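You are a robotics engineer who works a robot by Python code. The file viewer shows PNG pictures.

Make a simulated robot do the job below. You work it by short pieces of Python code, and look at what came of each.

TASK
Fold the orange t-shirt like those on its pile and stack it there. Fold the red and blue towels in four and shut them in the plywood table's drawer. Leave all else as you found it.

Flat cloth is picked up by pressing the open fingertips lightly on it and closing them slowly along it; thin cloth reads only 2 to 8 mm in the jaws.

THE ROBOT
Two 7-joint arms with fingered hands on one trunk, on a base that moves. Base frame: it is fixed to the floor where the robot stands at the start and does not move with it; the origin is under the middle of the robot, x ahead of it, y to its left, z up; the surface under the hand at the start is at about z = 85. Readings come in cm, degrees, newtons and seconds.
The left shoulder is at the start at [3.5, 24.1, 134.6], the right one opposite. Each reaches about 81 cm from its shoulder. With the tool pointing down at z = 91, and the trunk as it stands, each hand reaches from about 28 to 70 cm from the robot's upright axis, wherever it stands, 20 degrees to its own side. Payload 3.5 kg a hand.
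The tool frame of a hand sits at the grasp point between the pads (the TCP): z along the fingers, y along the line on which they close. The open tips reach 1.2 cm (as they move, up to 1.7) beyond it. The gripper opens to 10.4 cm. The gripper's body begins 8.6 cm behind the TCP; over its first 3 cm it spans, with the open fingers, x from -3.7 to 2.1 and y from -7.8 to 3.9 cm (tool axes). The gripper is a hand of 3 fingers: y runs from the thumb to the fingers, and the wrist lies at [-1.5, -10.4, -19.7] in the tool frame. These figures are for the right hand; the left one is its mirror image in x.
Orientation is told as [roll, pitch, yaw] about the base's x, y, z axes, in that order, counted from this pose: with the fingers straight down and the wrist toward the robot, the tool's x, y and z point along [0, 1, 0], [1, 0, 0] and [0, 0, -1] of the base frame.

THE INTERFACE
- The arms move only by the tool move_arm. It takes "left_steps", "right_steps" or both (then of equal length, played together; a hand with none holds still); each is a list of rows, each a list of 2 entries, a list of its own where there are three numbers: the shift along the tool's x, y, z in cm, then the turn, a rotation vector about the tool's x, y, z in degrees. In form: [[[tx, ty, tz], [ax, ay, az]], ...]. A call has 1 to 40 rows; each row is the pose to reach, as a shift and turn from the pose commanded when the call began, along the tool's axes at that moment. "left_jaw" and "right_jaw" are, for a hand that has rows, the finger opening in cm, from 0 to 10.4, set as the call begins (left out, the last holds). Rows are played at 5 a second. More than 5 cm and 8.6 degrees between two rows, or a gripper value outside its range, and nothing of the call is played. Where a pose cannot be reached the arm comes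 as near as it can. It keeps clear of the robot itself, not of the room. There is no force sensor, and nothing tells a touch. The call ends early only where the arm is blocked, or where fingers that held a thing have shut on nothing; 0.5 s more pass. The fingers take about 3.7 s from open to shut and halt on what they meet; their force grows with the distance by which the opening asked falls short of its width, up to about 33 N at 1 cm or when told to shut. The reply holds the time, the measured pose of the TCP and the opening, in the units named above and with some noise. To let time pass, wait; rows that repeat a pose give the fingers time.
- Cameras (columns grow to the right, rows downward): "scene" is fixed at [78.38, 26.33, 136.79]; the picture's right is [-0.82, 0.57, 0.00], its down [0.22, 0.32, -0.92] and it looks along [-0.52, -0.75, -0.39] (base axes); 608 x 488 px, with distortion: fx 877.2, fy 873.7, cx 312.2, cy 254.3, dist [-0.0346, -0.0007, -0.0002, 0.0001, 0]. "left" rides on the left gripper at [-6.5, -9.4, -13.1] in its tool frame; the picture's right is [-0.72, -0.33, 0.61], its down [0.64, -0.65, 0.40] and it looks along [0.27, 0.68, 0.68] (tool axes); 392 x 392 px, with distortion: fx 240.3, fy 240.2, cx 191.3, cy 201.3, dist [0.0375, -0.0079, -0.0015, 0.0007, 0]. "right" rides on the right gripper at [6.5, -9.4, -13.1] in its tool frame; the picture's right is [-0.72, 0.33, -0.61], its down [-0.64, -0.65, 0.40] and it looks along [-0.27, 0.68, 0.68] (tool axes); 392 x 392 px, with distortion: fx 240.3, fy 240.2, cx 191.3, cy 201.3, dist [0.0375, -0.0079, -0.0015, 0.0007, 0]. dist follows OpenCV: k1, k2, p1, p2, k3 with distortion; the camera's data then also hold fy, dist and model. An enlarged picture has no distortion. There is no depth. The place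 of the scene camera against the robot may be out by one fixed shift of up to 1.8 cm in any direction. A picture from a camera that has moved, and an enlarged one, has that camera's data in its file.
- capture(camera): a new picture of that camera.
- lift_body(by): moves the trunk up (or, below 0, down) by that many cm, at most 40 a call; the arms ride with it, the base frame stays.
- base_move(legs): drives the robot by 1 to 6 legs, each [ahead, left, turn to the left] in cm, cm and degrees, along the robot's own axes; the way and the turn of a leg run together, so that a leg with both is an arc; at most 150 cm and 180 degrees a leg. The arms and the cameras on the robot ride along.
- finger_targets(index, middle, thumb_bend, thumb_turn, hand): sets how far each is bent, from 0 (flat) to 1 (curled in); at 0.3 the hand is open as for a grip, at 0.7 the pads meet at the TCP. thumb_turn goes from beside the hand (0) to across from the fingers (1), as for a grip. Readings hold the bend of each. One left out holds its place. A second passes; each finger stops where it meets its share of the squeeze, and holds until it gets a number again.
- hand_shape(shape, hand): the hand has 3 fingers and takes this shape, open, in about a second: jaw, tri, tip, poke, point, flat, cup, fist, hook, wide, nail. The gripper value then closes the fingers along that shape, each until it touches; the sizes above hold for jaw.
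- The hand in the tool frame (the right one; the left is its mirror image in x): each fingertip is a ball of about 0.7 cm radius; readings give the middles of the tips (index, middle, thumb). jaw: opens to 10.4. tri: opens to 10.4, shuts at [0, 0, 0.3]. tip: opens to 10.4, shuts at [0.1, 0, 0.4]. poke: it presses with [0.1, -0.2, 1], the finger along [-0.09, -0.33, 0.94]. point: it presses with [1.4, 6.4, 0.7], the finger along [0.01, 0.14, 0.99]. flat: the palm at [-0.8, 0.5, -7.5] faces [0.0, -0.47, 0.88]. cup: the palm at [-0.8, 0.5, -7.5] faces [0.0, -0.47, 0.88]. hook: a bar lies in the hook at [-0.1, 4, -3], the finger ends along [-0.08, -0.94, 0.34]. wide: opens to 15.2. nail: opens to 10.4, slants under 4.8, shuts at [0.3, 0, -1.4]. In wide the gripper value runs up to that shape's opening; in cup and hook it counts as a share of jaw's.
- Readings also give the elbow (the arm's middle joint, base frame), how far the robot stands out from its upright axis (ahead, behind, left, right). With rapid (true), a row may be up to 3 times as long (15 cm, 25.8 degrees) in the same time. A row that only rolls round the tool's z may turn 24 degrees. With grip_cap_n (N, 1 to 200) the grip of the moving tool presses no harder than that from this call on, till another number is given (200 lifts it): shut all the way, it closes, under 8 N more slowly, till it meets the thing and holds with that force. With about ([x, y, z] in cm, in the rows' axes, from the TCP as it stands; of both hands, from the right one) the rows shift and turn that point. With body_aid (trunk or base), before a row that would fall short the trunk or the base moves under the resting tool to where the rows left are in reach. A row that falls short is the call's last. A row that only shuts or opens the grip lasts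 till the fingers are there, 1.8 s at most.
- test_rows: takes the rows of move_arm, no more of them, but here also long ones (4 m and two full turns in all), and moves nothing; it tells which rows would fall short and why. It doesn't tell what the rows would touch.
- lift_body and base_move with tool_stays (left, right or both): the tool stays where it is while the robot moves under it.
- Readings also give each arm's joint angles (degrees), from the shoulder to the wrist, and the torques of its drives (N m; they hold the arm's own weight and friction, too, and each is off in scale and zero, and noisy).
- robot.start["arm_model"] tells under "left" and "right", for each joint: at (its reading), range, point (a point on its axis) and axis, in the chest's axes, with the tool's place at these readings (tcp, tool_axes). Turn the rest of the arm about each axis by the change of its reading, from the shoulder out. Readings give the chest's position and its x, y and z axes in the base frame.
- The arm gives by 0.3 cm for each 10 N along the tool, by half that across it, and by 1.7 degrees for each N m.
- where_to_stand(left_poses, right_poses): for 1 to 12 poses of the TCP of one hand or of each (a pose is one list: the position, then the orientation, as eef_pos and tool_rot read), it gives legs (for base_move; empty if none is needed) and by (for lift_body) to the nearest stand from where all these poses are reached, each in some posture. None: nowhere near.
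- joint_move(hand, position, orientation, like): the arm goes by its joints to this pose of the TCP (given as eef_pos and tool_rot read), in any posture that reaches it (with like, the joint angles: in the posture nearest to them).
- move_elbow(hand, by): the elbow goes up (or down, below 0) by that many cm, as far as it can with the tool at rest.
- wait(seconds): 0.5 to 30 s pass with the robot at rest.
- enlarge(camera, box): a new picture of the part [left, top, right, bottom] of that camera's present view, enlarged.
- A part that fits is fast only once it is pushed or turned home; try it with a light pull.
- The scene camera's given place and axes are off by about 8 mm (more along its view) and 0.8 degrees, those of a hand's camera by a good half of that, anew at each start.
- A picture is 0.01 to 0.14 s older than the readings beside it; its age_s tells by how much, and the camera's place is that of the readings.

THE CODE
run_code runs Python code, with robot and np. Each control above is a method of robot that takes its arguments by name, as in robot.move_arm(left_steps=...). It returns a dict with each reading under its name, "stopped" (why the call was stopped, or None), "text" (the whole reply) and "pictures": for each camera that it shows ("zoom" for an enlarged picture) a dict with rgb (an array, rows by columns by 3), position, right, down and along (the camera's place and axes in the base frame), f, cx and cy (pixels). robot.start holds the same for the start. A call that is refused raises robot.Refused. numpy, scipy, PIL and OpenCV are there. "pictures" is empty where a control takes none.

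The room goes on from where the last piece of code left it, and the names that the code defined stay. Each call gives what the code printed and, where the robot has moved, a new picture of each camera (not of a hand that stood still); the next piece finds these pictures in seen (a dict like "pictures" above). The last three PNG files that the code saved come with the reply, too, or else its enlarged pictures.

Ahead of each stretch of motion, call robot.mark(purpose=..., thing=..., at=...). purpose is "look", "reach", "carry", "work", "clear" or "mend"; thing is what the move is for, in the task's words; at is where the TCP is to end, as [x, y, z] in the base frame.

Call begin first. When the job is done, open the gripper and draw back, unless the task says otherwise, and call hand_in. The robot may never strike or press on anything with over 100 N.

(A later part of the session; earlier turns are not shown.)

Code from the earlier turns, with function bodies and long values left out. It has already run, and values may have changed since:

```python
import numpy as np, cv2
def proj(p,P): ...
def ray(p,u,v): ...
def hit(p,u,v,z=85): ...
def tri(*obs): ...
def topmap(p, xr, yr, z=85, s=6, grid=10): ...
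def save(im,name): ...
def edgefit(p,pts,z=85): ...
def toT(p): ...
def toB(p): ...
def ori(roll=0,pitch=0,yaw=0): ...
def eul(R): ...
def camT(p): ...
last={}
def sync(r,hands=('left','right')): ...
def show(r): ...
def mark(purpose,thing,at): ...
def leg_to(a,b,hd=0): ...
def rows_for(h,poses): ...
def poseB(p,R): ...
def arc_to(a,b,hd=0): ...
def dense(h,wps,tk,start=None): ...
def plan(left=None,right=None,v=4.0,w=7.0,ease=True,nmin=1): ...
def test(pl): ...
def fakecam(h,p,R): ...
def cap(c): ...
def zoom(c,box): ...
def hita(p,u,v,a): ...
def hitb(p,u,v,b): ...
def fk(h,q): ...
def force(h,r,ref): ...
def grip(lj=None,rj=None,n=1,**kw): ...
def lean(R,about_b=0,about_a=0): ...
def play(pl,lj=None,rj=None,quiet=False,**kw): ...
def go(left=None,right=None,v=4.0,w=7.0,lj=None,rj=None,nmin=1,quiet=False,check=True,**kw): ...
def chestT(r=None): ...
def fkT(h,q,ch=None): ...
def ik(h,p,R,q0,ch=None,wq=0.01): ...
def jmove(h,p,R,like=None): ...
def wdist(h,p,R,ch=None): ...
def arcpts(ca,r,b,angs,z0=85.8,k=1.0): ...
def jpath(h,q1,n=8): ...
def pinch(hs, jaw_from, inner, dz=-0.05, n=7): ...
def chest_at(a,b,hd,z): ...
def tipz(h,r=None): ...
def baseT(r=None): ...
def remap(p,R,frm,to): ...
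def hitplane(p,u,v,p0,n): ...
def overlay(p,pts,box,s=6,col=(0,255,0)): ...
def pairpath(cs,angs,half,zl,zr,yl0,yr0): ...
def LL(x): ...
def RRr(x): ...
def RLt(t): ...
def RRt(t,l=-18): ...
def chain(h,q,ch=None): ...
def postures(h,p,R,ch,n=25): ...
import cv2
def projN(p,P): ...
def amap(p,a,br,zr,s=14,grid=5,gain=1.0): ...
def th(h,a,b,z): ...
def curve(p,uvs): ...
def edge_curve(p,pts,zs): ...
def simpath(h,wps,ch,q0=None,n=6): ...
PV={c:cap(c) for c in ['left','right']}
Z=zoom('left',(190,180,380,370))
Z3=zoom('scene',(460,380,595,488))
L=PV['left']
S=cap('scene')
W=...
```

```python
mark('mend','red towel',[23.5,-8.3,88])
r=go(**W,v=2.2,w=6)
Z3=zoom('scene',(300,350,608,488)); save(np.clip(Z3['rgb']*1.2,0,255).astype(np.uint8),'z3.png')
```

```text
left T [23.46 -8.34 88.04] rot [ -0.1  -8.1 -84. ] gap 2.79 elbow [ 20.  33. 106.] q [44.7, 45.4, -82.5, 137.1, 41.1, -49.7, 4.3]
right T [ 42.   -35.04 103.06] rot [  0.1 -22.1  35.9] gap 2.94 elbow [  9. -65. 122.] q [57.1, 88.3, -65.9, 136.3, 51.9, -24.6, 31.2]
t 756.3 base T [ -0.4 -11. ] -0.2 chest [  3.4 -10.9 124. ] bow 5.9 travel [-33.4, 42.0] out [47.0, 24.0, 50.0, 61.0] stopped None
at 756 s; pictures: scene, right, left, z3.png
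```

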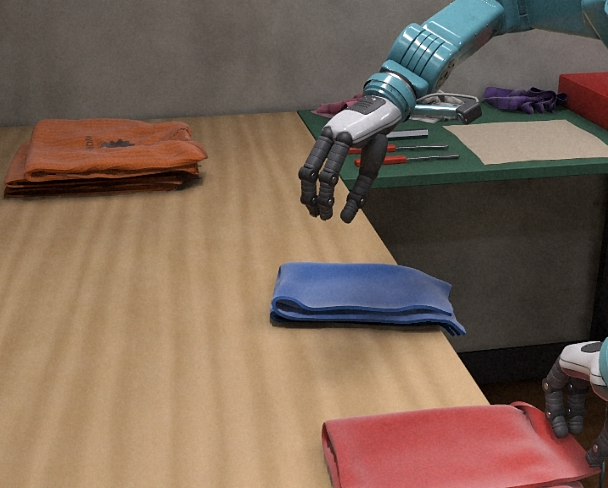

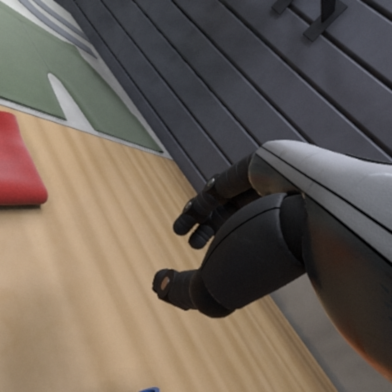

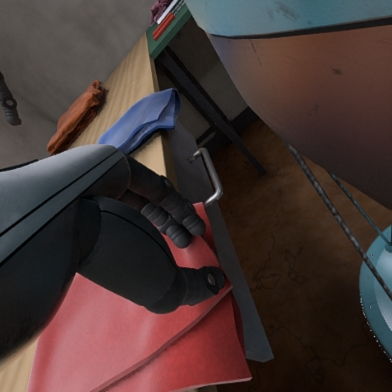

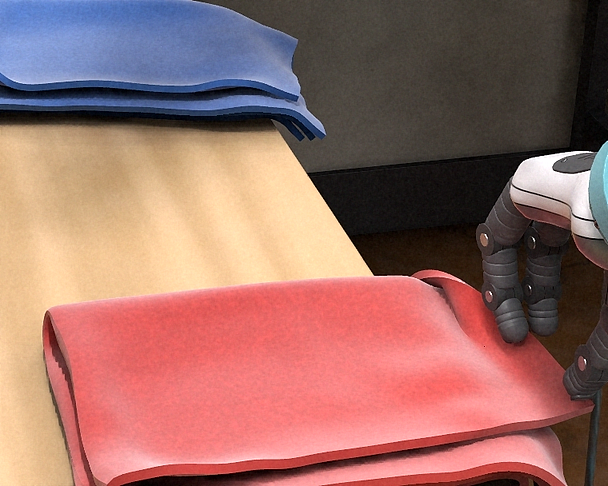

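```python
mark('clear','red towel',[54,-3,111])
r=go(left=[([23.6,-7.5,92.5],ori(0,-10,-80)),([36,-4,103],ori(0,-10,-62)),([53,-3,111],ori(0,-10,-42))],v=3.5,w=7,lj=5.0)
S=cap('scene'); Z3=zoom('scene',(300,350,608,488)); save(np.clip(Z3['rgb']*1.2,0,255).astype(np.uint8),'z3.png')
mark('reach','drawer',[5,-31,87])
t0=r['clock']
r=robot.base_move(legs=[arc_to(-37,-7.5,0)]); print(r['text'].split('clock:')[0], r['clock']-t0); sync(r); show(r)
```

```text
Traceback (most recent call last):
  File "code258", line 2, in <module>
    r=go(left=[([23.6,-7.5,92.5],ori(0,-10,-80)),([36,-4,103],ori(0,-10,-62)),([53,-3,111],ori(0,-10,-42))],v=3.5,w=7,lj=5.0)
  File "code33", line 22, in go
    if not t.startswith('every'): raise RuntimeError(t)
                                  ^^^^^^^^^^^^^^^^^^^^^
RuntimeError: left hand would fall short: row 2, 3, 4, 5 (row 2: joint 4 at its end (1 is at the shoulder); short by 1.2 cm and 1.0 degrees; another posture of the arm reaches the last pose; with body_aid the robot looks for a place from which the rows are in reach)
left fingertips at the last pose, as now bent (base frame): [[47.3, -26.7, 111.0], [48.9, -26.1, 111.0], [46.2, -22.6, 110.4]]
at 756 s; pictures: scene
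```

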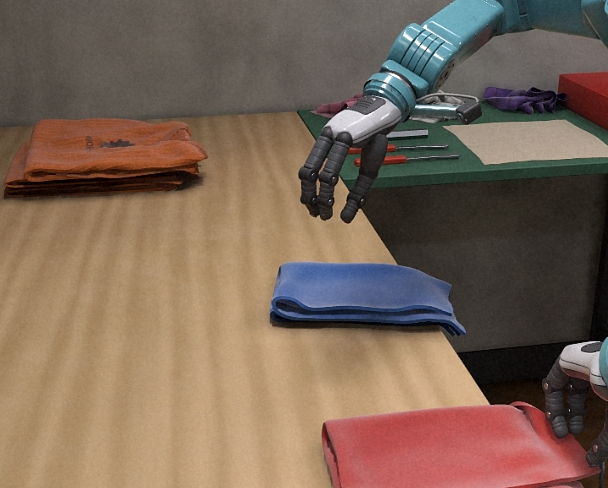

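```python
W=dict(left=[([24.6,-9.5,91.5],ori(0,-5,-84)),([33,-10,96],ori(0,-5,-76)),([44,-7,103],ori(0,-8,-58)),([53,-3,110],ori(0,-10,-42))])
t=test(plan(**W,v=3.5,w=7)); print(t)
if t.startswith('every'):
    mark('clear','red towel',[53,-3,110])
    r=go(**W,v=3.5,w=7,lj=5.0)
    S=cap('scene'); Z3=zoom('scene',(300,350,608,488)); save(np.clip(Z3['rgb']*1.2,0,255).astype(np.uint8),'z3.png')
    mark('reach','drawer',[5,-31,103])
    t0=r['clock']
    r=robot.base_move(legs=[arc_to(-37,-7.5,0)]); print(r['text'].split('clock:')[0], r['clock']-t0); sync(r); show(r)
```

```text
every row is in reach
left fingertips at the last pose, as now bent (base frame): [[47.3, -26.7, 110.0], [48.9, -26.1, 110.0], [46.2, -22.6, 109.4]]
left T [ 52.98  -3.03 110.04] rot [  0.1 -10.1 -42. ] gap 4.93 elbow [ 30.  29. 117.] q [76.6, 36.7, -57.6, 107.6, 63.1, -70.0, 22.0]
right T [ 42.01 -35.02 103.06] rot [  0.  -22.   35.9] gap 2.94 elbow [  9. -65. 122.] q [57.1, 88.1, -65.9, 136.2, 51.8, -24.7, 31.2]
t 759.3 base T [ -0.4 -11. ] -0.2 chest [  3.4 -10.9 124. ] bow 5.8 travel [-33.4, 42.0] out [59.0, 24.0, 48.0, 61.0] stopped None
 2.7000000000000455
left T [ 16.54   0.45 110.07] rot [  0.1 -10.  -42.3] gap 4.93 elbow [ -6.  33. 117.] q [76.7, 36.7, -57.6, 107.5, 63.3, -70.0, 21.8]
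right T [  5.47 -31.54 103.09] rot [ -0.  -22.1  35.8] gap 2.94 elbow [-28. -61. 122.] q [57.1, 88.1, -65.9, 136.2, 51.8, -24.8, 31.2]
t 762.0 base T [-36.8  -7.1] -0.4 chest [-33.1  -7.3 124. ] bow 5.8 travel [-33.4, 42.0] out [59.0, 24.0, 48.0, 61.0] stopped None
at 762 s; pictures: scene, right, left, z3.png
```

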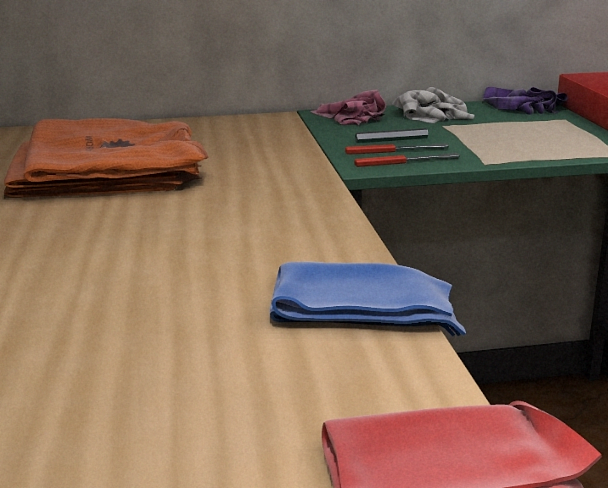

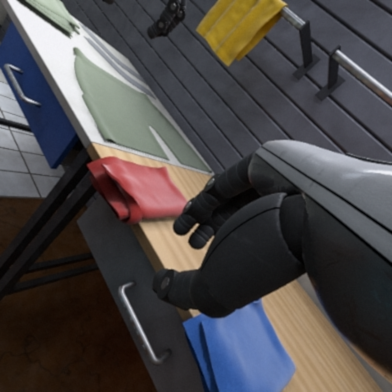

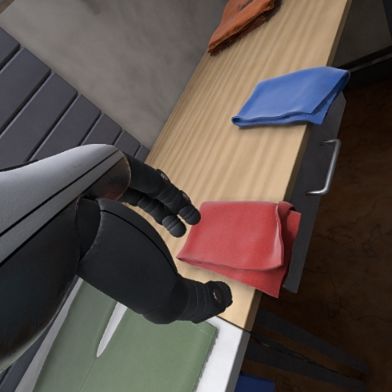

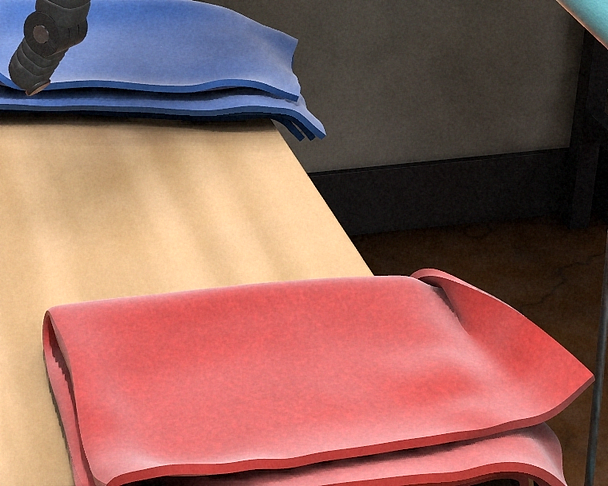

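```python
PA={c:cap(c) for c in ['left','right']}
Z=zoom('left',(170,180,320,330)); Z2=zoom('right',(70,130,200,260))
save(np.clip(np.hstack([cv2.resize(Z['rgb'],None,fx=1.8,fy=1.8,interpolation=cv2.INTER_CUBIC),cv2.resize(Z2['rgb'],None,fx=1.8,fy=1.8,interpolation=cv2.INTER_CUBIC)])*1.5,0,255).astype(np.uint8),'z.png')
print(tri((PA['left'],327,190),(PA['right'],121,290)),tri((PA['left'],338,142),(PA['right'],156,361)))
save(np.hstack([amap(PA['right'],25.2,(-62,2),(62,95),s=12,gain=1.8)]),'am.png')
```

```text
(array([ 24.3836061 , -26.50406731,  75.78118655]), [0.25, 0.25]) (array([ 24.89865922, -39.8992999 ,  75.19204827]), [0.25, 0.25])
at 762 s; pictures: z.png, am.png
```

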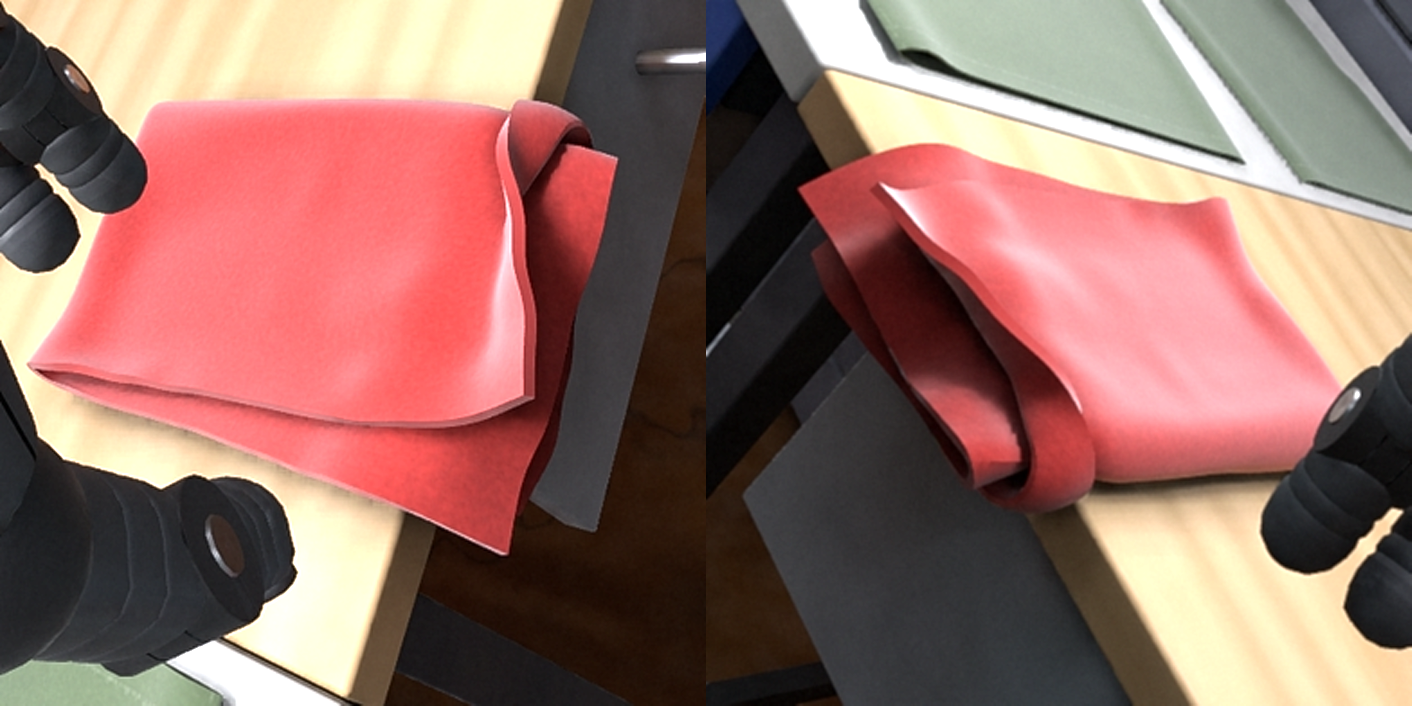

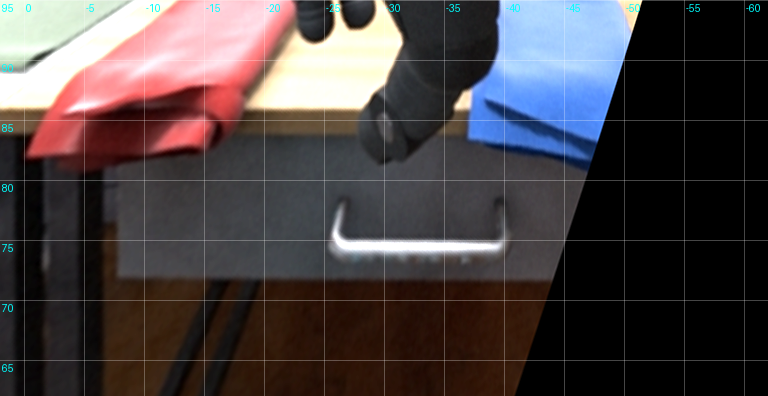

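```python
mark('reach','drawer',[25.5,-32.5,75.5])
r=robot.lift_body(by=-16); print(r['text'].split('clock:')[0]); sync(r); show(r)
W=dict(right=[([11,-32,80],ori(0,-52,16)),([18,-32.5,76],ori(0,-80,0))])
t=test(plan(**W,v=3.5,w=7)); print(t)
print([wdist('right',np.array([a,-32.5,75.5]),ori(0,-80,0)) for a in (26,10,-5,-12)])
if t.startswith('every'):
    r=go(**W,v=3.5,w=7,rj=4.0)
    PB={c:cap(c) for c in ['left','right']}
    save(np.hstack([cv2.resize(np.clip(PB[c]['rgb']*1.5,0,255).astype(np.uint8),None,fx=2,fy=2,interpolation=cv2.INTER_CUBIC) for c in PB]),'h.png')
```

```text
left T [16.53  0.43 94.14] rot [  0.1 -10.1 -42.3] gap 4.93 elbow [-2. 32. 96.] q [73.8, 34.1, -43.6, 120.6, 57.3, -83.3, 24.7]
right T [  5.9  -31.57  85.85] rot [  1.5 -20.2  35.2] gap 2.94 elbow [-25. -62. 110.] q [42.4, 97.2, -49.6, 143.9, 37.9, -20.0, 46.2]
t 764.5 base T [-36.8  -7.1] -0.4 chest [-27.7  -7.3 108. ] bow 14.5 travel [-17.4, 58.0] out [59.0, 24.0, 47.0, 61.0] stopped None
every row is in reach
right fingertips at the last pose, as now bent (base frame): [[4.1, -36.9, 78.0], [3.4, -38.4, 78.0], [3.1, -37.1, 73.8]]
[49.6, 41.6, 38.9, 39.6]
left T [16.55  0.45 94.04] rot [  0.  -10.1 -42.2] gap 4.93 elbow [-2. 32. 96.] q [73.6, 34.1, -43.7, 120.5, 57.3, -83.1, 24.6]
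right T [ 18.19 -32.48  76.  ] rot [ -0.1 -80.3   0.1] gap 4.06 elbow [-15. -51.  87.] q [41.0, 46.3, -83.9, 90.7, -90.6, -84.2, 135.8]
t 767.9 base T [-36.8  -7.1] -0.4 chest [-27.7  -7.3 108. ] bow 14.5 travel [-17.4, 58.0] out [59.0, 24.0, 47.0, 51.0] stopped None
at 768 s; pictures: scene, right, left, h.png
```

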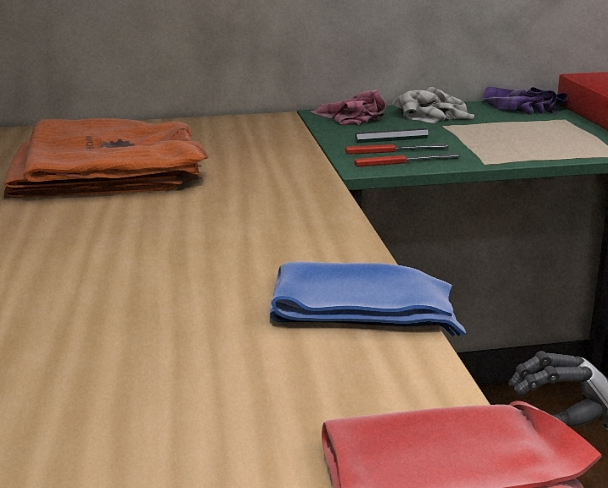

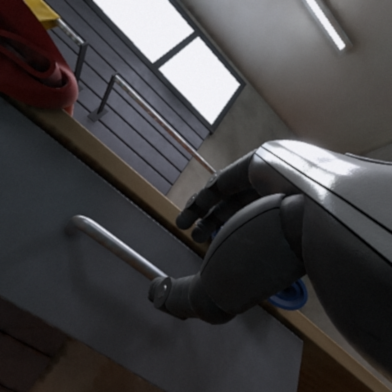

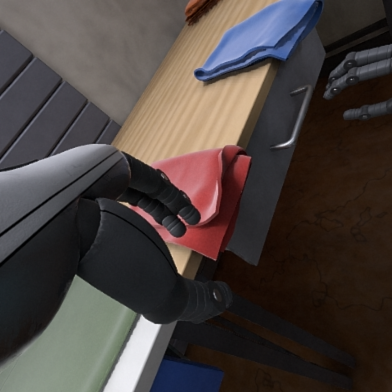

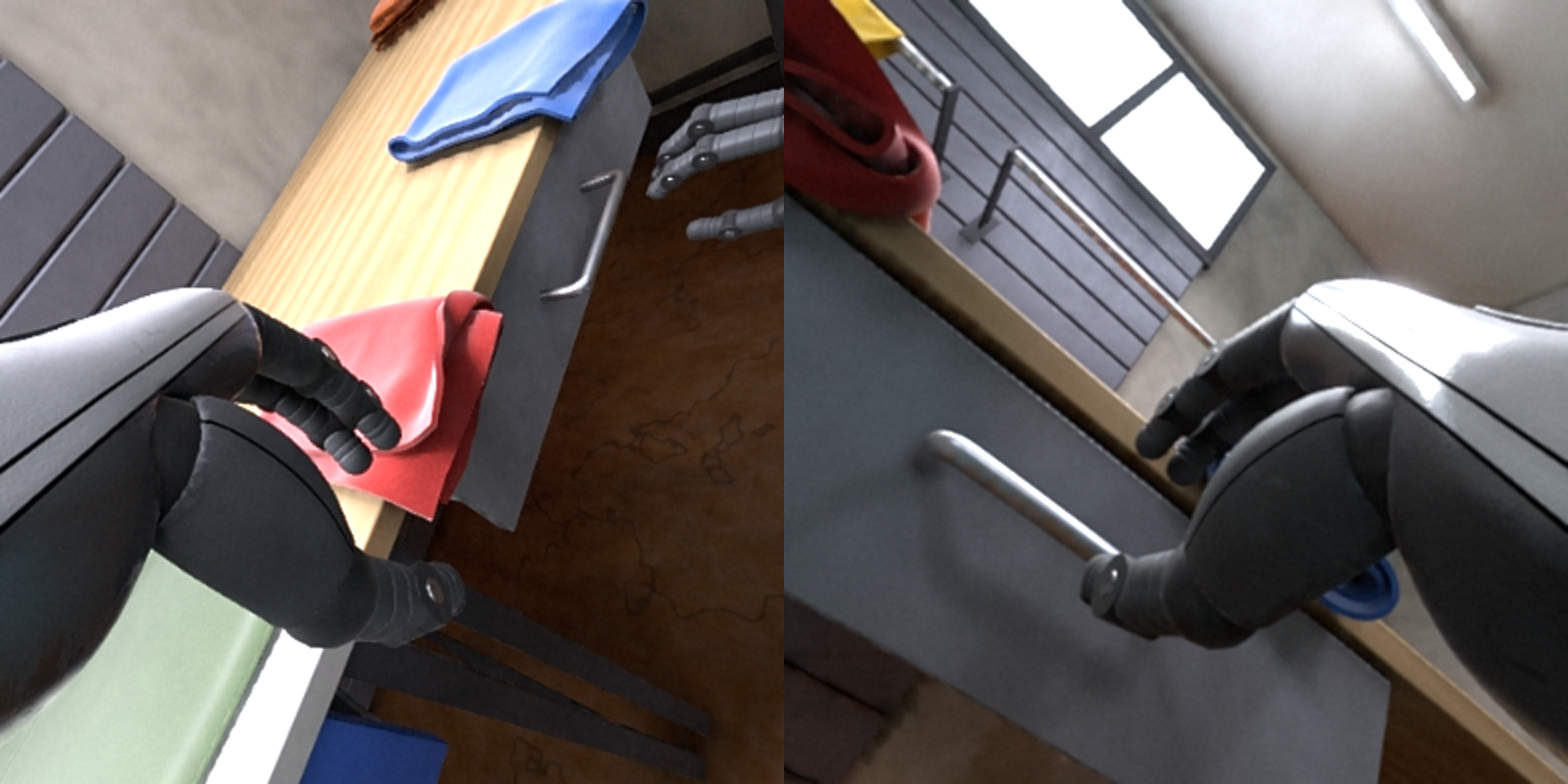

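```python
L,Rr=PB['left'],PB['right']
print('left corner',tri((L,582/2,287/2),(Rr,(945-784)/2,442/2)), tri((PA['right'],121,290),(Rr,(945-784)/2,442/2)))
print('left foot',tri((L,544/2,294/2),(Rr,(927-784)/2,457/2)),tri((PA['right'],133,283),(Rr,(927-784)/2,457/2)))
# bar as a line: intersect the planes seen by two cameras
def plane(p,uv1,uv2):
    o,d1=ray(p,*uv1); o,d2=ray(p,*uv2); n=np.cross(d1,d2); return n/np.linalg.norm(n),o
def line2(P1,P2,b):
    A=np.array([P1[0][[0,2]],P2[0][[0,2]]]); y=np.array([P1[0]@P1[1]-P1[0][1]*b,P2[0]@P2[1]-P2[0][1]*b]); return np.linalg.solve(A,y).round(2)
pR=plane(Rr,((970-784)/2,457/2),((1100-784)/2,552/2)); pL=plane(L,(589/2,275/2),(616/2,190/2)); pA=plane(PA['right'],(124,299),(150,353))
for b in (-28,-33,-37): print(b,line2(pR,pL,b),line2(pR,pA,b))
print('drawer lower-left',tri((L,513/2,530/2),(PA['right'],77,221)))
for a in (27.5,28,28.5): print(a,hita(Rr,(1390-784)/2,682/2,a).round(1),hita(Rr,(900-784)/2,665/2,a).round(1),hita(Rr,(1100-784)/2,440/2,a).round(1))
print('R tips seen by L',projN(L,np.array(tipz('right'))))
```

```text
left corner (array([ 25.07673454, -25.99085302,  75.51730896]), [0.32, 0.32]) (array([ 24.6953894 , -26.0205114 ,  75.13677742]), [0.28, 0.28])
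left foot (array([ 28.67811521, -25.88951549,  75.5741734 ]), [0.43, 0.43]) (array([ 28.20056765, -25.76497807,  75.13384931]), [0.19, 0.19])
-28 [24.98 75.37] [24.32 75.18]
-33 [25.03 75.4 ] [24.27 75.17]
-37 [25.07 75.42] [24.22 75.17]
drawer lower-left (array([28.75303553, -5.56176403, 68.5891657 ]), [0.31, 0.31])
27.5 [ 27.5 -58.8  80.9] [ 27.5 -30.2  68. ] [ 27.5 -31.8  81.1]
28 [ 28.  -59.5  81.2] [ 28.  -30.3  68. ] [ 28.  -32.   81.4]
28.5 [ 28.5 -60.2  81.4] [ 28.5 -30.3  68. ] [ 28.5 -32.1  81.6]
R tips seen by L (array([329.50478798, 331.96295053, 348.76005423]), array([ 95.30882301,  87.6930263 , 115.37477564]))
at 768 s; pictures: none, as the robot has not moved
```

```python
r=go(right=[([25.8,-32.5,75.2],ori(0,-82,0))],v=2.2,quiet=True)
r0=dict(r); print(tipz('right'))
mark('work','drawer',[21.8,-32.5,75.2])
r=grip(None,0,quiet=True); print(r['right_finger_gap'],r['right_fingertips'],force('right',r,r0)[0])
r=go(right=[([21.8,-32.5,75.2],None)],v=1.0)
print(r['right_finger_gap'],r['right_fingertips'],force('right',r,r0)[0])
PC={c:cap(c) for c in ['left','right']}
save(np.hstack([cv2.resize(np.clip(PC[c]['rgb']*1.5,0,255).astype(np.uint8),None,fx=2,fy=2,interpolation=cv2.INTER_CUBIC) for c in PC]),'h.png')
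```

```text
[[26.87, -31.97, 77.85], [26.84, -33.58, 77.87], [25.99, -32.45, 72.4]]
0.0 [[0.73, 0.82, 0.62], [-1.05, 0.29, 0.36], [0.06, -0.65, 0.49]] [ 1.2 -0.1  5.4]
left T [16.56  0.46 94.03] rot [  0.  -10.1 -42.2] gap 4.93 elbow [-2. 32. 96.] q [73.7, 34.1, -43.7, 120.5, 57.3, -83.2, 24.6]
right T [ 22.36 -32.48  75.42] rot [  2.5 -82.4  -2.4] gap 0.0 elbow [-13. -49.  86.] q [45.0, 40.7, -83.5, 79.3, -90.6, -82.7, 141.8]
t 772.7 base T [-36.8  -7.1] -0.4 chest [-27.7  -7.3 108. ] bow 14.5 travel [-17.4, 58.0] out [61.0, 24.0, 47.0, 48.0] stopped None
0.0 [[0.67, 0.33, 0.44], [-1.08, -0.42, 0.04], [-0.03, -0.23, 0.17]] [8.7 1.4 4.6]
at 773 s; pictures: scene, right, h.png
```

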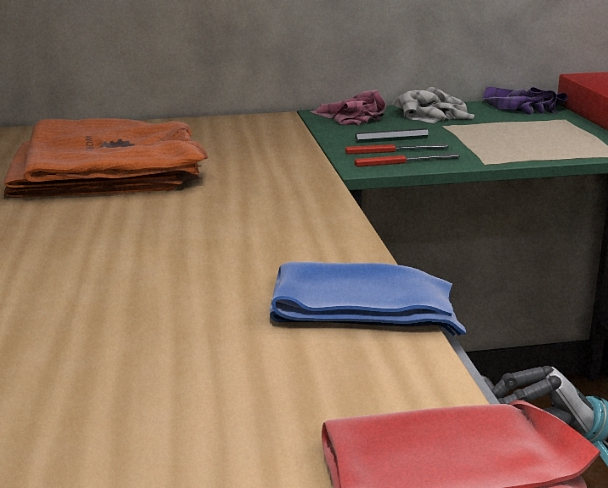

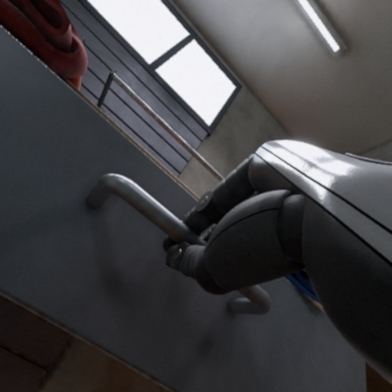

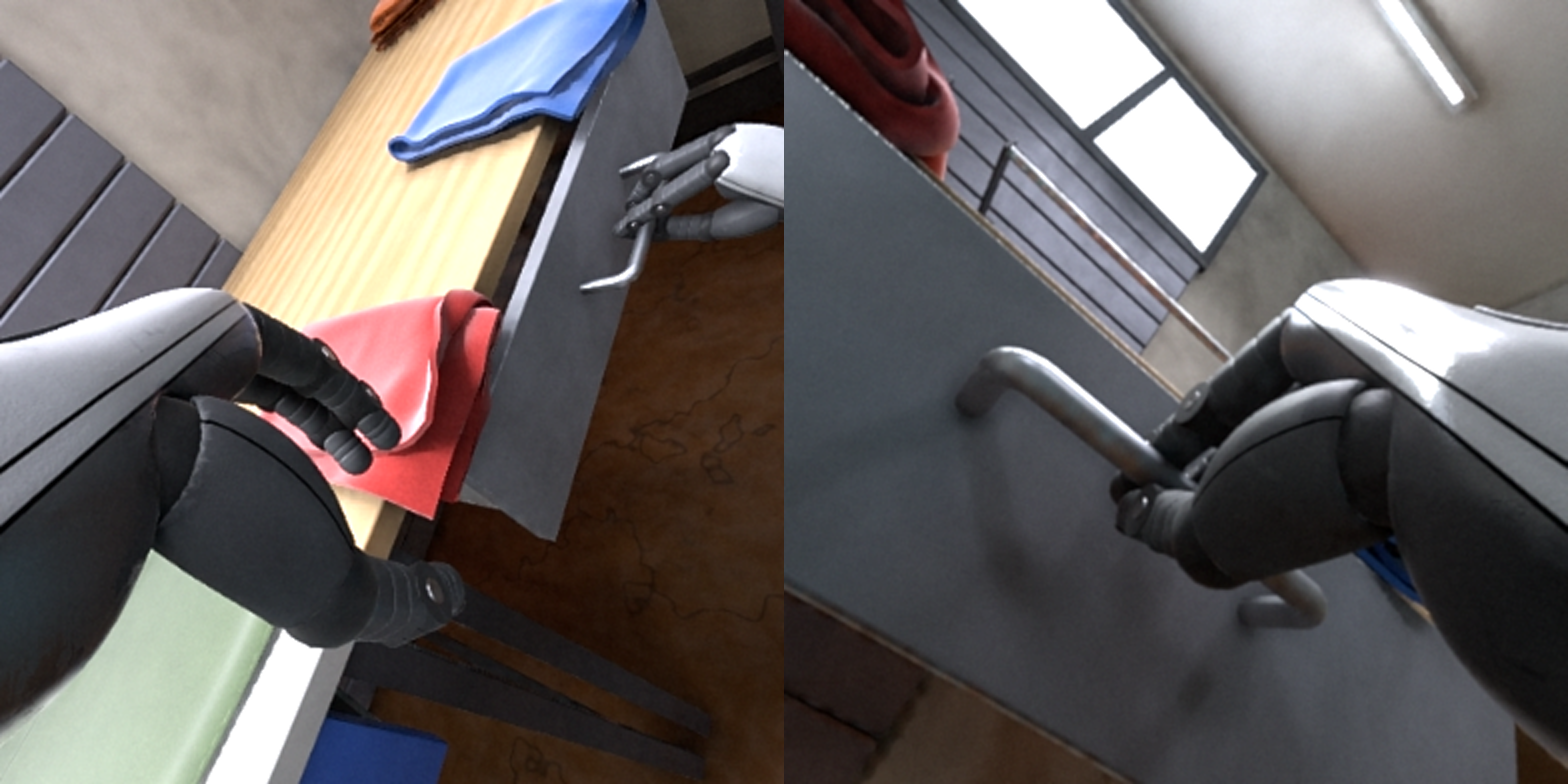

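```python
mark('work','drawer',[3,-32.5,75.3])
r=go(right=[([3,-32.5,75.3],None)],v=1.8)
print(r['right_finger_gap'],r['right_fingertips'],force('right',r,r0)[0])
PC={c:cap(c) for c in ['left','right']}
save(np.hstack([cv2.resize(np.clip(PC[c]['rgb']*1.5,0,255).astype(np.uint8),None,fx=2,fy=2,interpolation=cv2.INTER_CUBIC) for c in PC]),'h.png')
```

```text
left T [16.57  0.49 94.02] rot [  0.  -10.1 -42.2] gap 4.93 elbow [-2. 32. 96.] q [73.7, 34.1, -43.7, 120.5, 57.3, -83.2, 24.7]
right T [  3.52 -32.36  75.45] rot [  2.  -82.3  -1.9] gap 0.0 elbow [-22. -54.  87.] q [26.7, 52.4, -90.3, 102.8, -103.5, -100.9, 128.7]
t 775.9 base T [-36.8  -7.1] -0.4 chest [-27.7  -7.2 108. ] bow 14.5 travel [-17.4, 58.0] out [59.0, 24.0, 47.0, 53.0] stopped None
0.0 [[0.67, 0.33, 0.44], [-1.08, -0.42, 0.04], [-0.03, -0.23, 0.17]] [20.8  6.6  5.5]
at 776 s; pictures: scene, right, h.png
```

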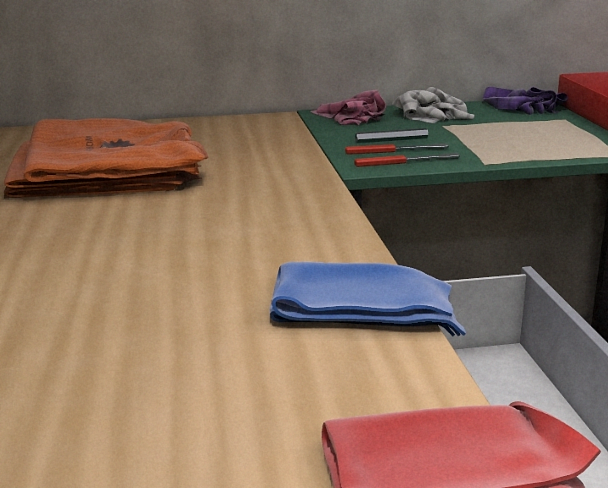

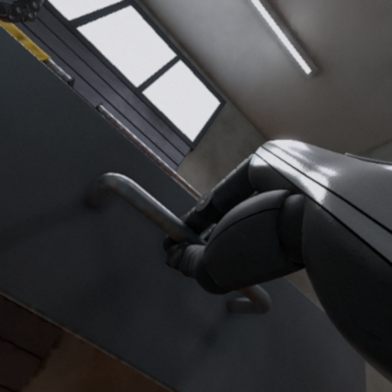

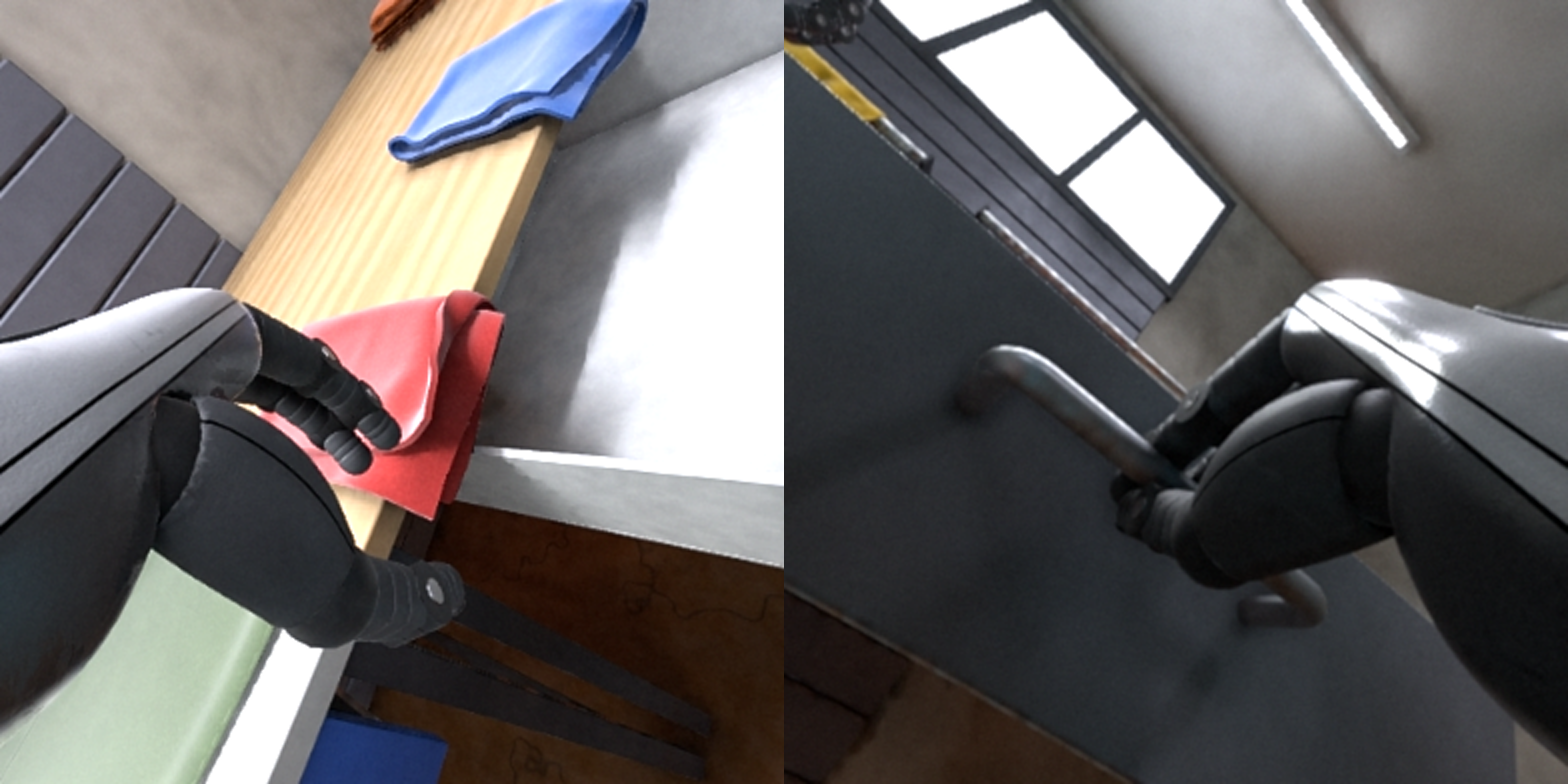

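```python
print(test(plan(right=[([-12,-32.5,75.3],None)],v=1.5)))
L=PC['left']
print('floor/wall',[hit(L,u/2,v/2,69.6).round(1).tolist() for u,v in [(556,152),(783,52),(520,240),(500,350)]])
print('left wall top',[hit(L,u/2,v/2,80.8).round(1).tolist() for u,v in [(480,447),(783,487)]])
S=cap('scene'); print('front top',hit(S,527,267,81.6).round(1),hit(S,607,338,81.6).round(1),'inner corner',hit(S,524,274,80.6).round(1),hita(S,520,343,7.8).round(1))
```

```text
every row is in reach
right fingertips at the last pose, as now bent (base frame): [[-23.5, -24.4, 75.5], [-24.6, -25.8, 74.8], [-24.1, -24.8, 74.9]]
floor/wall [[40.6, -59.3, 69.6], [16.1, -58.6, 69.6], [40.8, -43.0, 69.6], [37.2, -25.1, 69.6]]
left wall top [[25.2, -7.8, 80.8], [8.9, -7.1, 80.8]]
front top [  5.3 -59.4  81.6] [  4.2 -35.9  81.6] inner corner [  5.9 -59.1  80.6] [  7.8 -53.8  71.4]
at 776 s; pictures: scene
```

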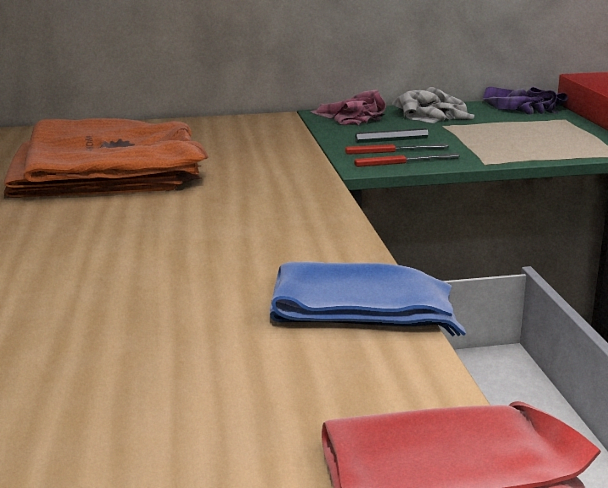

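```python
Z=zoom('left',(230,40,340,200)); save(np.clip((Z['rgb']/255.)**0.7*290,0,255).astype(np.uint8),'z.png'); print(Z['rgb'].shape)
save(np.clip(topmap(cap('left'),(0,55),(-65,0),69.6,s=10,grid=5)*1.5,0,255).astype(np.uint8),'t.png')
```

```text
(392, 392, 3)
at 776 s; pictures: z.png, t.png
```

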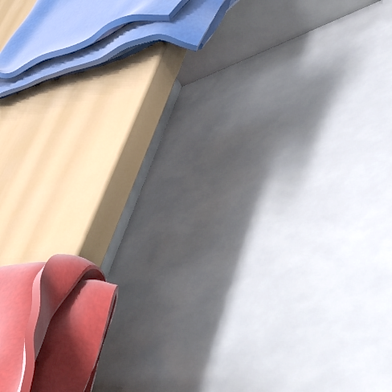

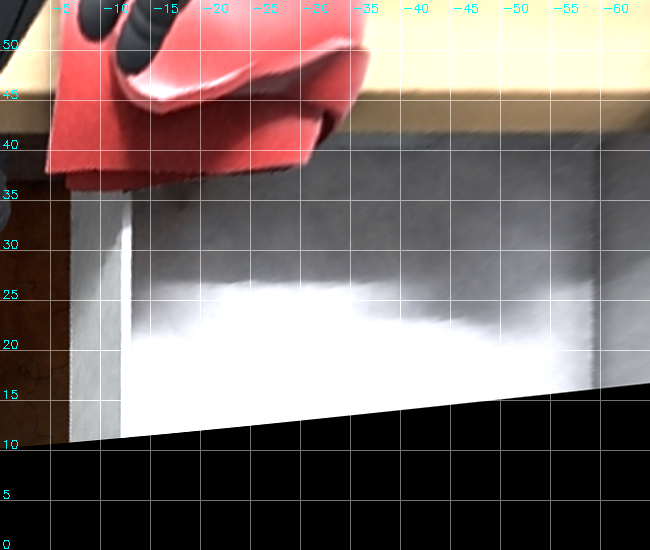

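```python
mark('work','drawer',[-1,-32.5,75.3])
rp=dict(last)
for a in (1.0,-1.0):
    r=go(right=[([a,-32.5,75.3],None)],v=0.7,quiet=True)
    lag=toT(r['right_eef_pos'])[0]-a
    print(a,round(lag,2),force('right',r,rp)[0],r['right_fingertips']); rp=dict(r)
    if lag>0.75 or r.get('bad'): break
show(r)
```

```text
1.0 0.54 [1.7 0.8 0.1] [[0.67, 0.33, 0.44], [-1.08, -0.42, 0.04], [-0.03, -0.23, 0.17]]
-1.0 0.53 [-0.6 -0.8  1.2] [[0.66, 0.45, 0.52], [-1.08, -0.42, 0.04], [-0.03, -0.23, 0.17]]
left T [16.57  0.49 94.03] rot [  0.  -10.1 -42.2] gap 4.93 elbow [-2. 32. 96.] q [73.7, 34.1, -43.7, 120.5, 57.3, -83.2, 24.6]
right T [ -0.47 -32.33  75.45] rot [  2.2 -82.3  -2. ] gap 0.0 elbow [-25. -54.  87.] q [17.3, 53.1, -85.3, 104.5, -109.8, -101.7, 127.7]
t 778.3 base T [-36.8  -7.1] -0.4 chest [-27.7  -7.2 108. ] bow 14.5 travel [-17.4, 58.0] out [59.0, 24.0, 47.0, 53.0] stopped None
at 778 s; pictures: scene, right
```

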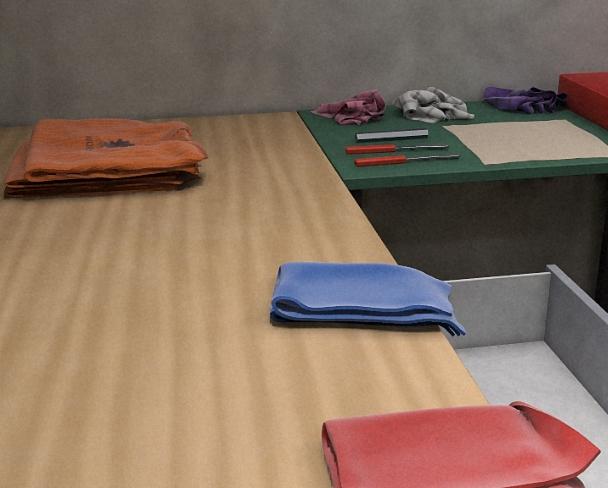

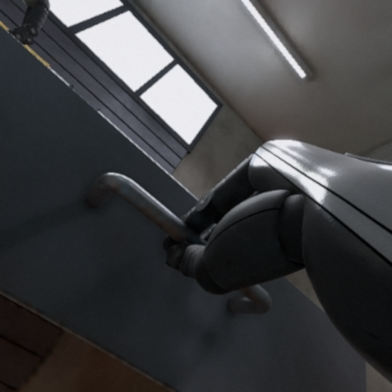

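```python
mark('clear','drawer',[-5,-33,77])
r=go(right=[([-0.3,-32.5,75.3],None)],rj=4.0,nmin=5,quiet=True,check=False)
print(r['right_finger_gap'])
W=dict(right=[([-4.5,-33.5,75.8],ori(0,-80,3)),([-4,-35,85],ori(0,-66,16)),([6,-30,94],ori(0,-42,30)),([20,-22,95],ori(0,-26,38))])
t=test(plan(**W,v=3.5,w=7)); print(t)
if t.startswith('every') and r['right_finger_gap']>3:
    mark('reach','red towel',[20,-22,95])
    r=go(**W,v=3.5,w=7)
    PD={c:cap(c) for c in ['left','right']}
```

```text
3.91
right hand would fall short: row 6, 7, 8, 9, 10, 11, 12, 13, 14, 15 (row 6: joint 4 at its end (1 is at the shoulder); short by 0.7 cm and 1.0 degrees; another posture of the arm reaches the last pose; with body_aid the robot looks for a place from which the rows are in reach)
right fingertips at the last pose, as now bent (base frame): [[11.8, -27.1, 95.8], [12.1, -28.8, 95.8], [7.0, -28.9, 93.5]]
at 780 s; pictures: scene, right
```

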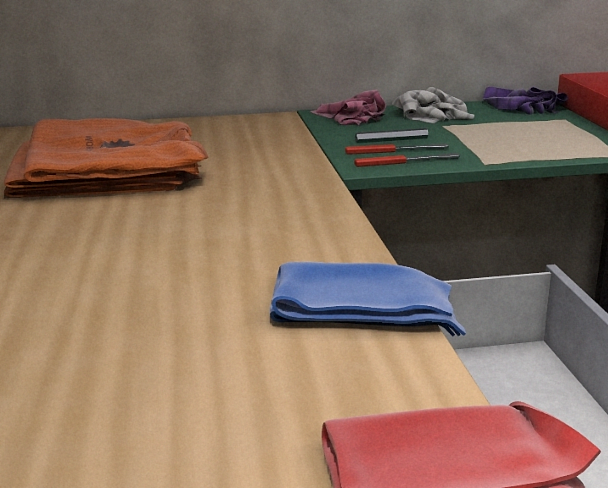

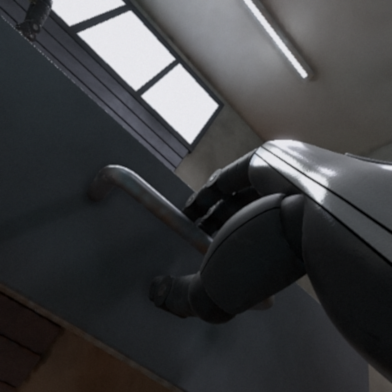

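```python
W=dict(right=[([-4.3,-34,76],ori(0,-82,3)),([-3.5,-36,84.5],ori(0,-82,10)),([8,-33,91],ori(0,-60,22)),([17,-16,94],ori(0,-30,42))])
t=test(plan(**W,v=3.5,w=7)); print(t)
if t.startswith('every'):
    mark('reach','red towel',[17,-16,94])
    r=go(**W,v=3.5,w=7)
    PD={c:cap(c) for c in ['left','right']}
```

```text
every row is in reach
right fingertips at the last pose, as now bent (base frame): [[11.3, -20.3, 95.0], [11.8, -21.9, 95.0], [6.9, -22.3, 92.3]]
left T [16.56  0.45 94.05] rot [  0.1 -10.1 -42.2] gap 4.93 elbow [-2. 32. 96.] q [73.8, 34.1, -43.6, 120.5, 57.3, -83.3, 24.7]
right T [ 17.11 -16.01  93.96] rot [ -0.1 -29.9  42.1] gap 4.03 elbow [ -8. -55. 102.] q [86.9, 56.2, -73.2, 129.5, 41.6, -42.0, 46.1]
t 783.4 base T [-36.8  -7.1] -0.4 chest [-27.7  -7.3 108. ] bow 14.5 travel [-17.4, 58.0] out [59.0, 24.0, 47.0, 54.0] stopped None
at 783 s; pictures: scene, right
```

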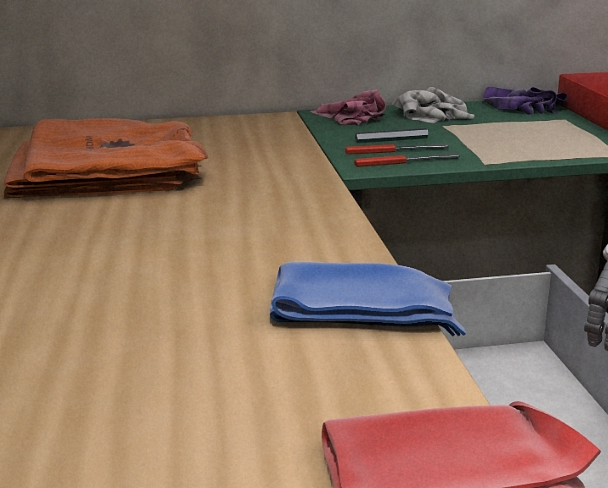

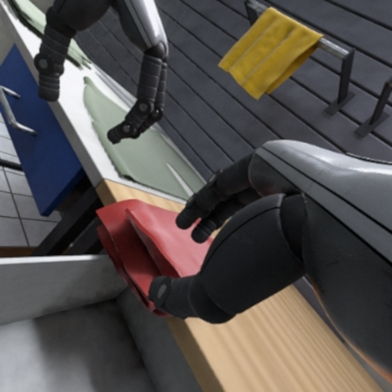

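```python
S=cap('scene')
ZS=zoom('scene',(480,385,608,488)); save(np.clip(ZS['rgb']*1.2,0,255).astype(np.uint8),'z3.png')
ZL=zoom('left',(170,130,270,270)); save(np.clip(ZL['rgb']*1.3,0,255).astype(np.uint8),'z.png'); print(ZL['rgb'].shape,ZS['rgb'].shape)
ZR=zoom('right',(80,180,210,330)); save(np.clip(ZR['rgb']*1.5,0,255).astype(np.uint8),'z2.png')
```

```text
(392, 392, 3) (486, 608, 3)
at 783 s; pictures: z3.png, z.png, z2.png
```

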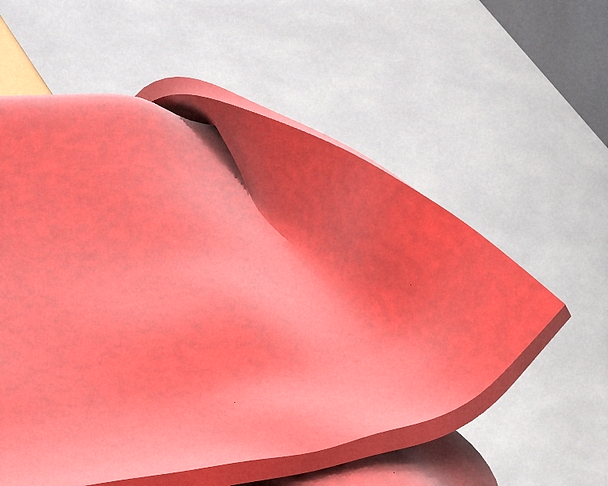

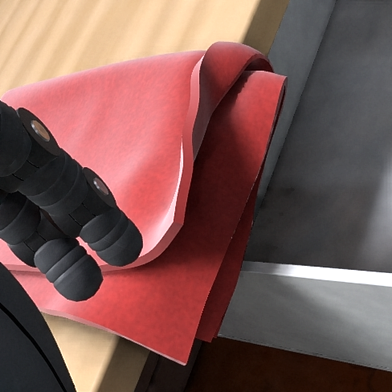

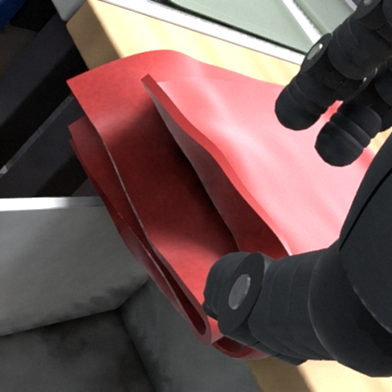

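```python
def pr(n,x): print(n,x[0].round(1),x[1])
pr('top corner LR',tri((ZL,180,222),(ZR,145,78)))
pr('top corner LS',tri((ZL,180,222),(ZS,568,311)))
pr('layer2 corner',tri((ZL,189,363),(ZR,67,82)))
pr('layer1 corner',tri((ZL,211,342),(ZR,68,128)))
pr('cuff top',tri((ZL,205,58),(ZS,170,85)))
pr('inner loop end',tri((ZL,286,78),(ZR,205,340)))
pr('cuff bottom',tri((ZL,272,70),(ZR,235,356)))
print('drawer back corner',hit(ZR,120,310,69.6).round(1))
print('inner left corner of layer3?',)
for bb in (-8,-10,-12,-14,-16):
    pass
P=np.array([hit(ZS,u,v,88.8) for u,v in [(568,311),(480,235),(390,170),(300,125),(215,92),(170,85)]]).round(1); print(P.tolist())
```

```text
top corner LR [22.7 -5.9 88.2] [0.18, 0.18]
top corner LS [22.2 -5.3 88.4] [0.53, 0.53]
layer2 corner [24.1 -1.5 83.4] [0.18, 0.18]
layer1 corner [24.7 -3.1 81.8] [0.24, 0.24]
cuff top [ 26.2 -15.2  87.7] [0.28, 0.28]
inner loop end [ 23.6 -16.1  84.3] [0.4, 0.4]
cuff bottom [ 25.  -17.1  84.1] [0.35, 0.35]
drawer back corner [35.5 -8.  69.6]
inner left corner of layer3?
[[22.6, -4.0, 88.8], [23.1, -6.7, 88.8], [23.9, -9.2, 88.8], [25.0, -11.1, 88.8], [26.3, -12.6, 88.8], [27.1, -13.0, 88.8]]
at 783 s; pictures: none, as the robot has not moved
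```

```python
mark('reach','red towel',[33,-13,88])
r=robot.base_move(legs=[arc_to(-26,-24,0)]); print(r['text'].split('clock:')[0]); sync(r); show(r)
W=dict(left=[([36,-9.5,92.5],ori(0,-4,-48)),([38.5,-8.5,88.6],ori(0,-2,-50))],right=[([29.5,-22,92.5],ori(0,-24,72)),([30.0,-16.0,89.2],ori(0,-20,84))])
t=test(plan(**W,v=3,w=7)); print(t)
if t.startswith('every'):
    r=go(**W,v=3,w=7,lj=3.0,rj=3.6)
    print(tipz('left'),tipz('right'))
    PD={c:cap(c) for c in ['left','right']}
    save(np.hstack([cv2.resize(np.clip(PD[c]['rgb']*1.3,0,255).astype(np.uint8),None,fx=2,fy=2,interpolation=cv2.INTER_CUBIC) for c in PD]),'h.png')
```

```text
left T [ 27.45 -15.96  94.03] rot [  0.1 -10.1 -41.6] gap 4.93 elbow [ 8. 15. 96.] q [73.7, 34.1, -43.6, 120.5, 57.3, -83.2, 24.7]
right T [ 28.2  -32.4   93.94] rot [ -0.1 -30.   42.6] gap 4.03 elbow [  4. -72. 102.] q [86.7, 56.2, -73.1, 129.4, 41.4, -41.9, 46.2]
t 785.3 base T [-25.7 -24. ] 0.5 chest [-16.7 -24.2 108. ] bow 14.5 travel [-17.4, 58.0] out [59.0, 24.0, 47.0, 54.0] stopped None
every row is in reach
left fingertips at the last pose, as now bent (base frame): [[31.9, -26.9, 88.3], [33.6, -26.4, 88.3], [30.7, -20.4, 88.2]]
right fingertips at the last pose, as now bent (base frame): [[21.6, -24.3, 89.8], [23.0, -25.1, 89.8], [19.4, -29.1, 88.0]]
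left T [38.51 -8.55 88.56] rot [  0.   -2.1 -49.8] gap 2.76 elbow [10. 14. 97.] q [78.1, 31.0, -44.3, 82.7, 70.1, -77.3, -13.3]
right T [ 30.   -15.96  89.22] rot [  0.  -19.9  84. ] gap 3.56 elbow [ 14. -56. 103.] q [94.2, 20.3, -80.8, 83.3, 107.0, -42.7, -33.0]
t 787.3 base T [-25.6 -24. ] 0.5 chest [-16.7 -24.2 107.9] bow 14.5 travel [-17.4, 58.0] out [70.0, 24.0, 46.0, 39.0] stopped None
[[39.53, -10.68, 88.22], [40.72, -9.52, 88.22], [37.09, -6.96, 88.17]] [[29.69, -13.41, 89.74], [31.36, -13.52, 89.81], [29.72, -18.36, 88.04]]
at 787 s; pictures: scene, right, left, h.png
```

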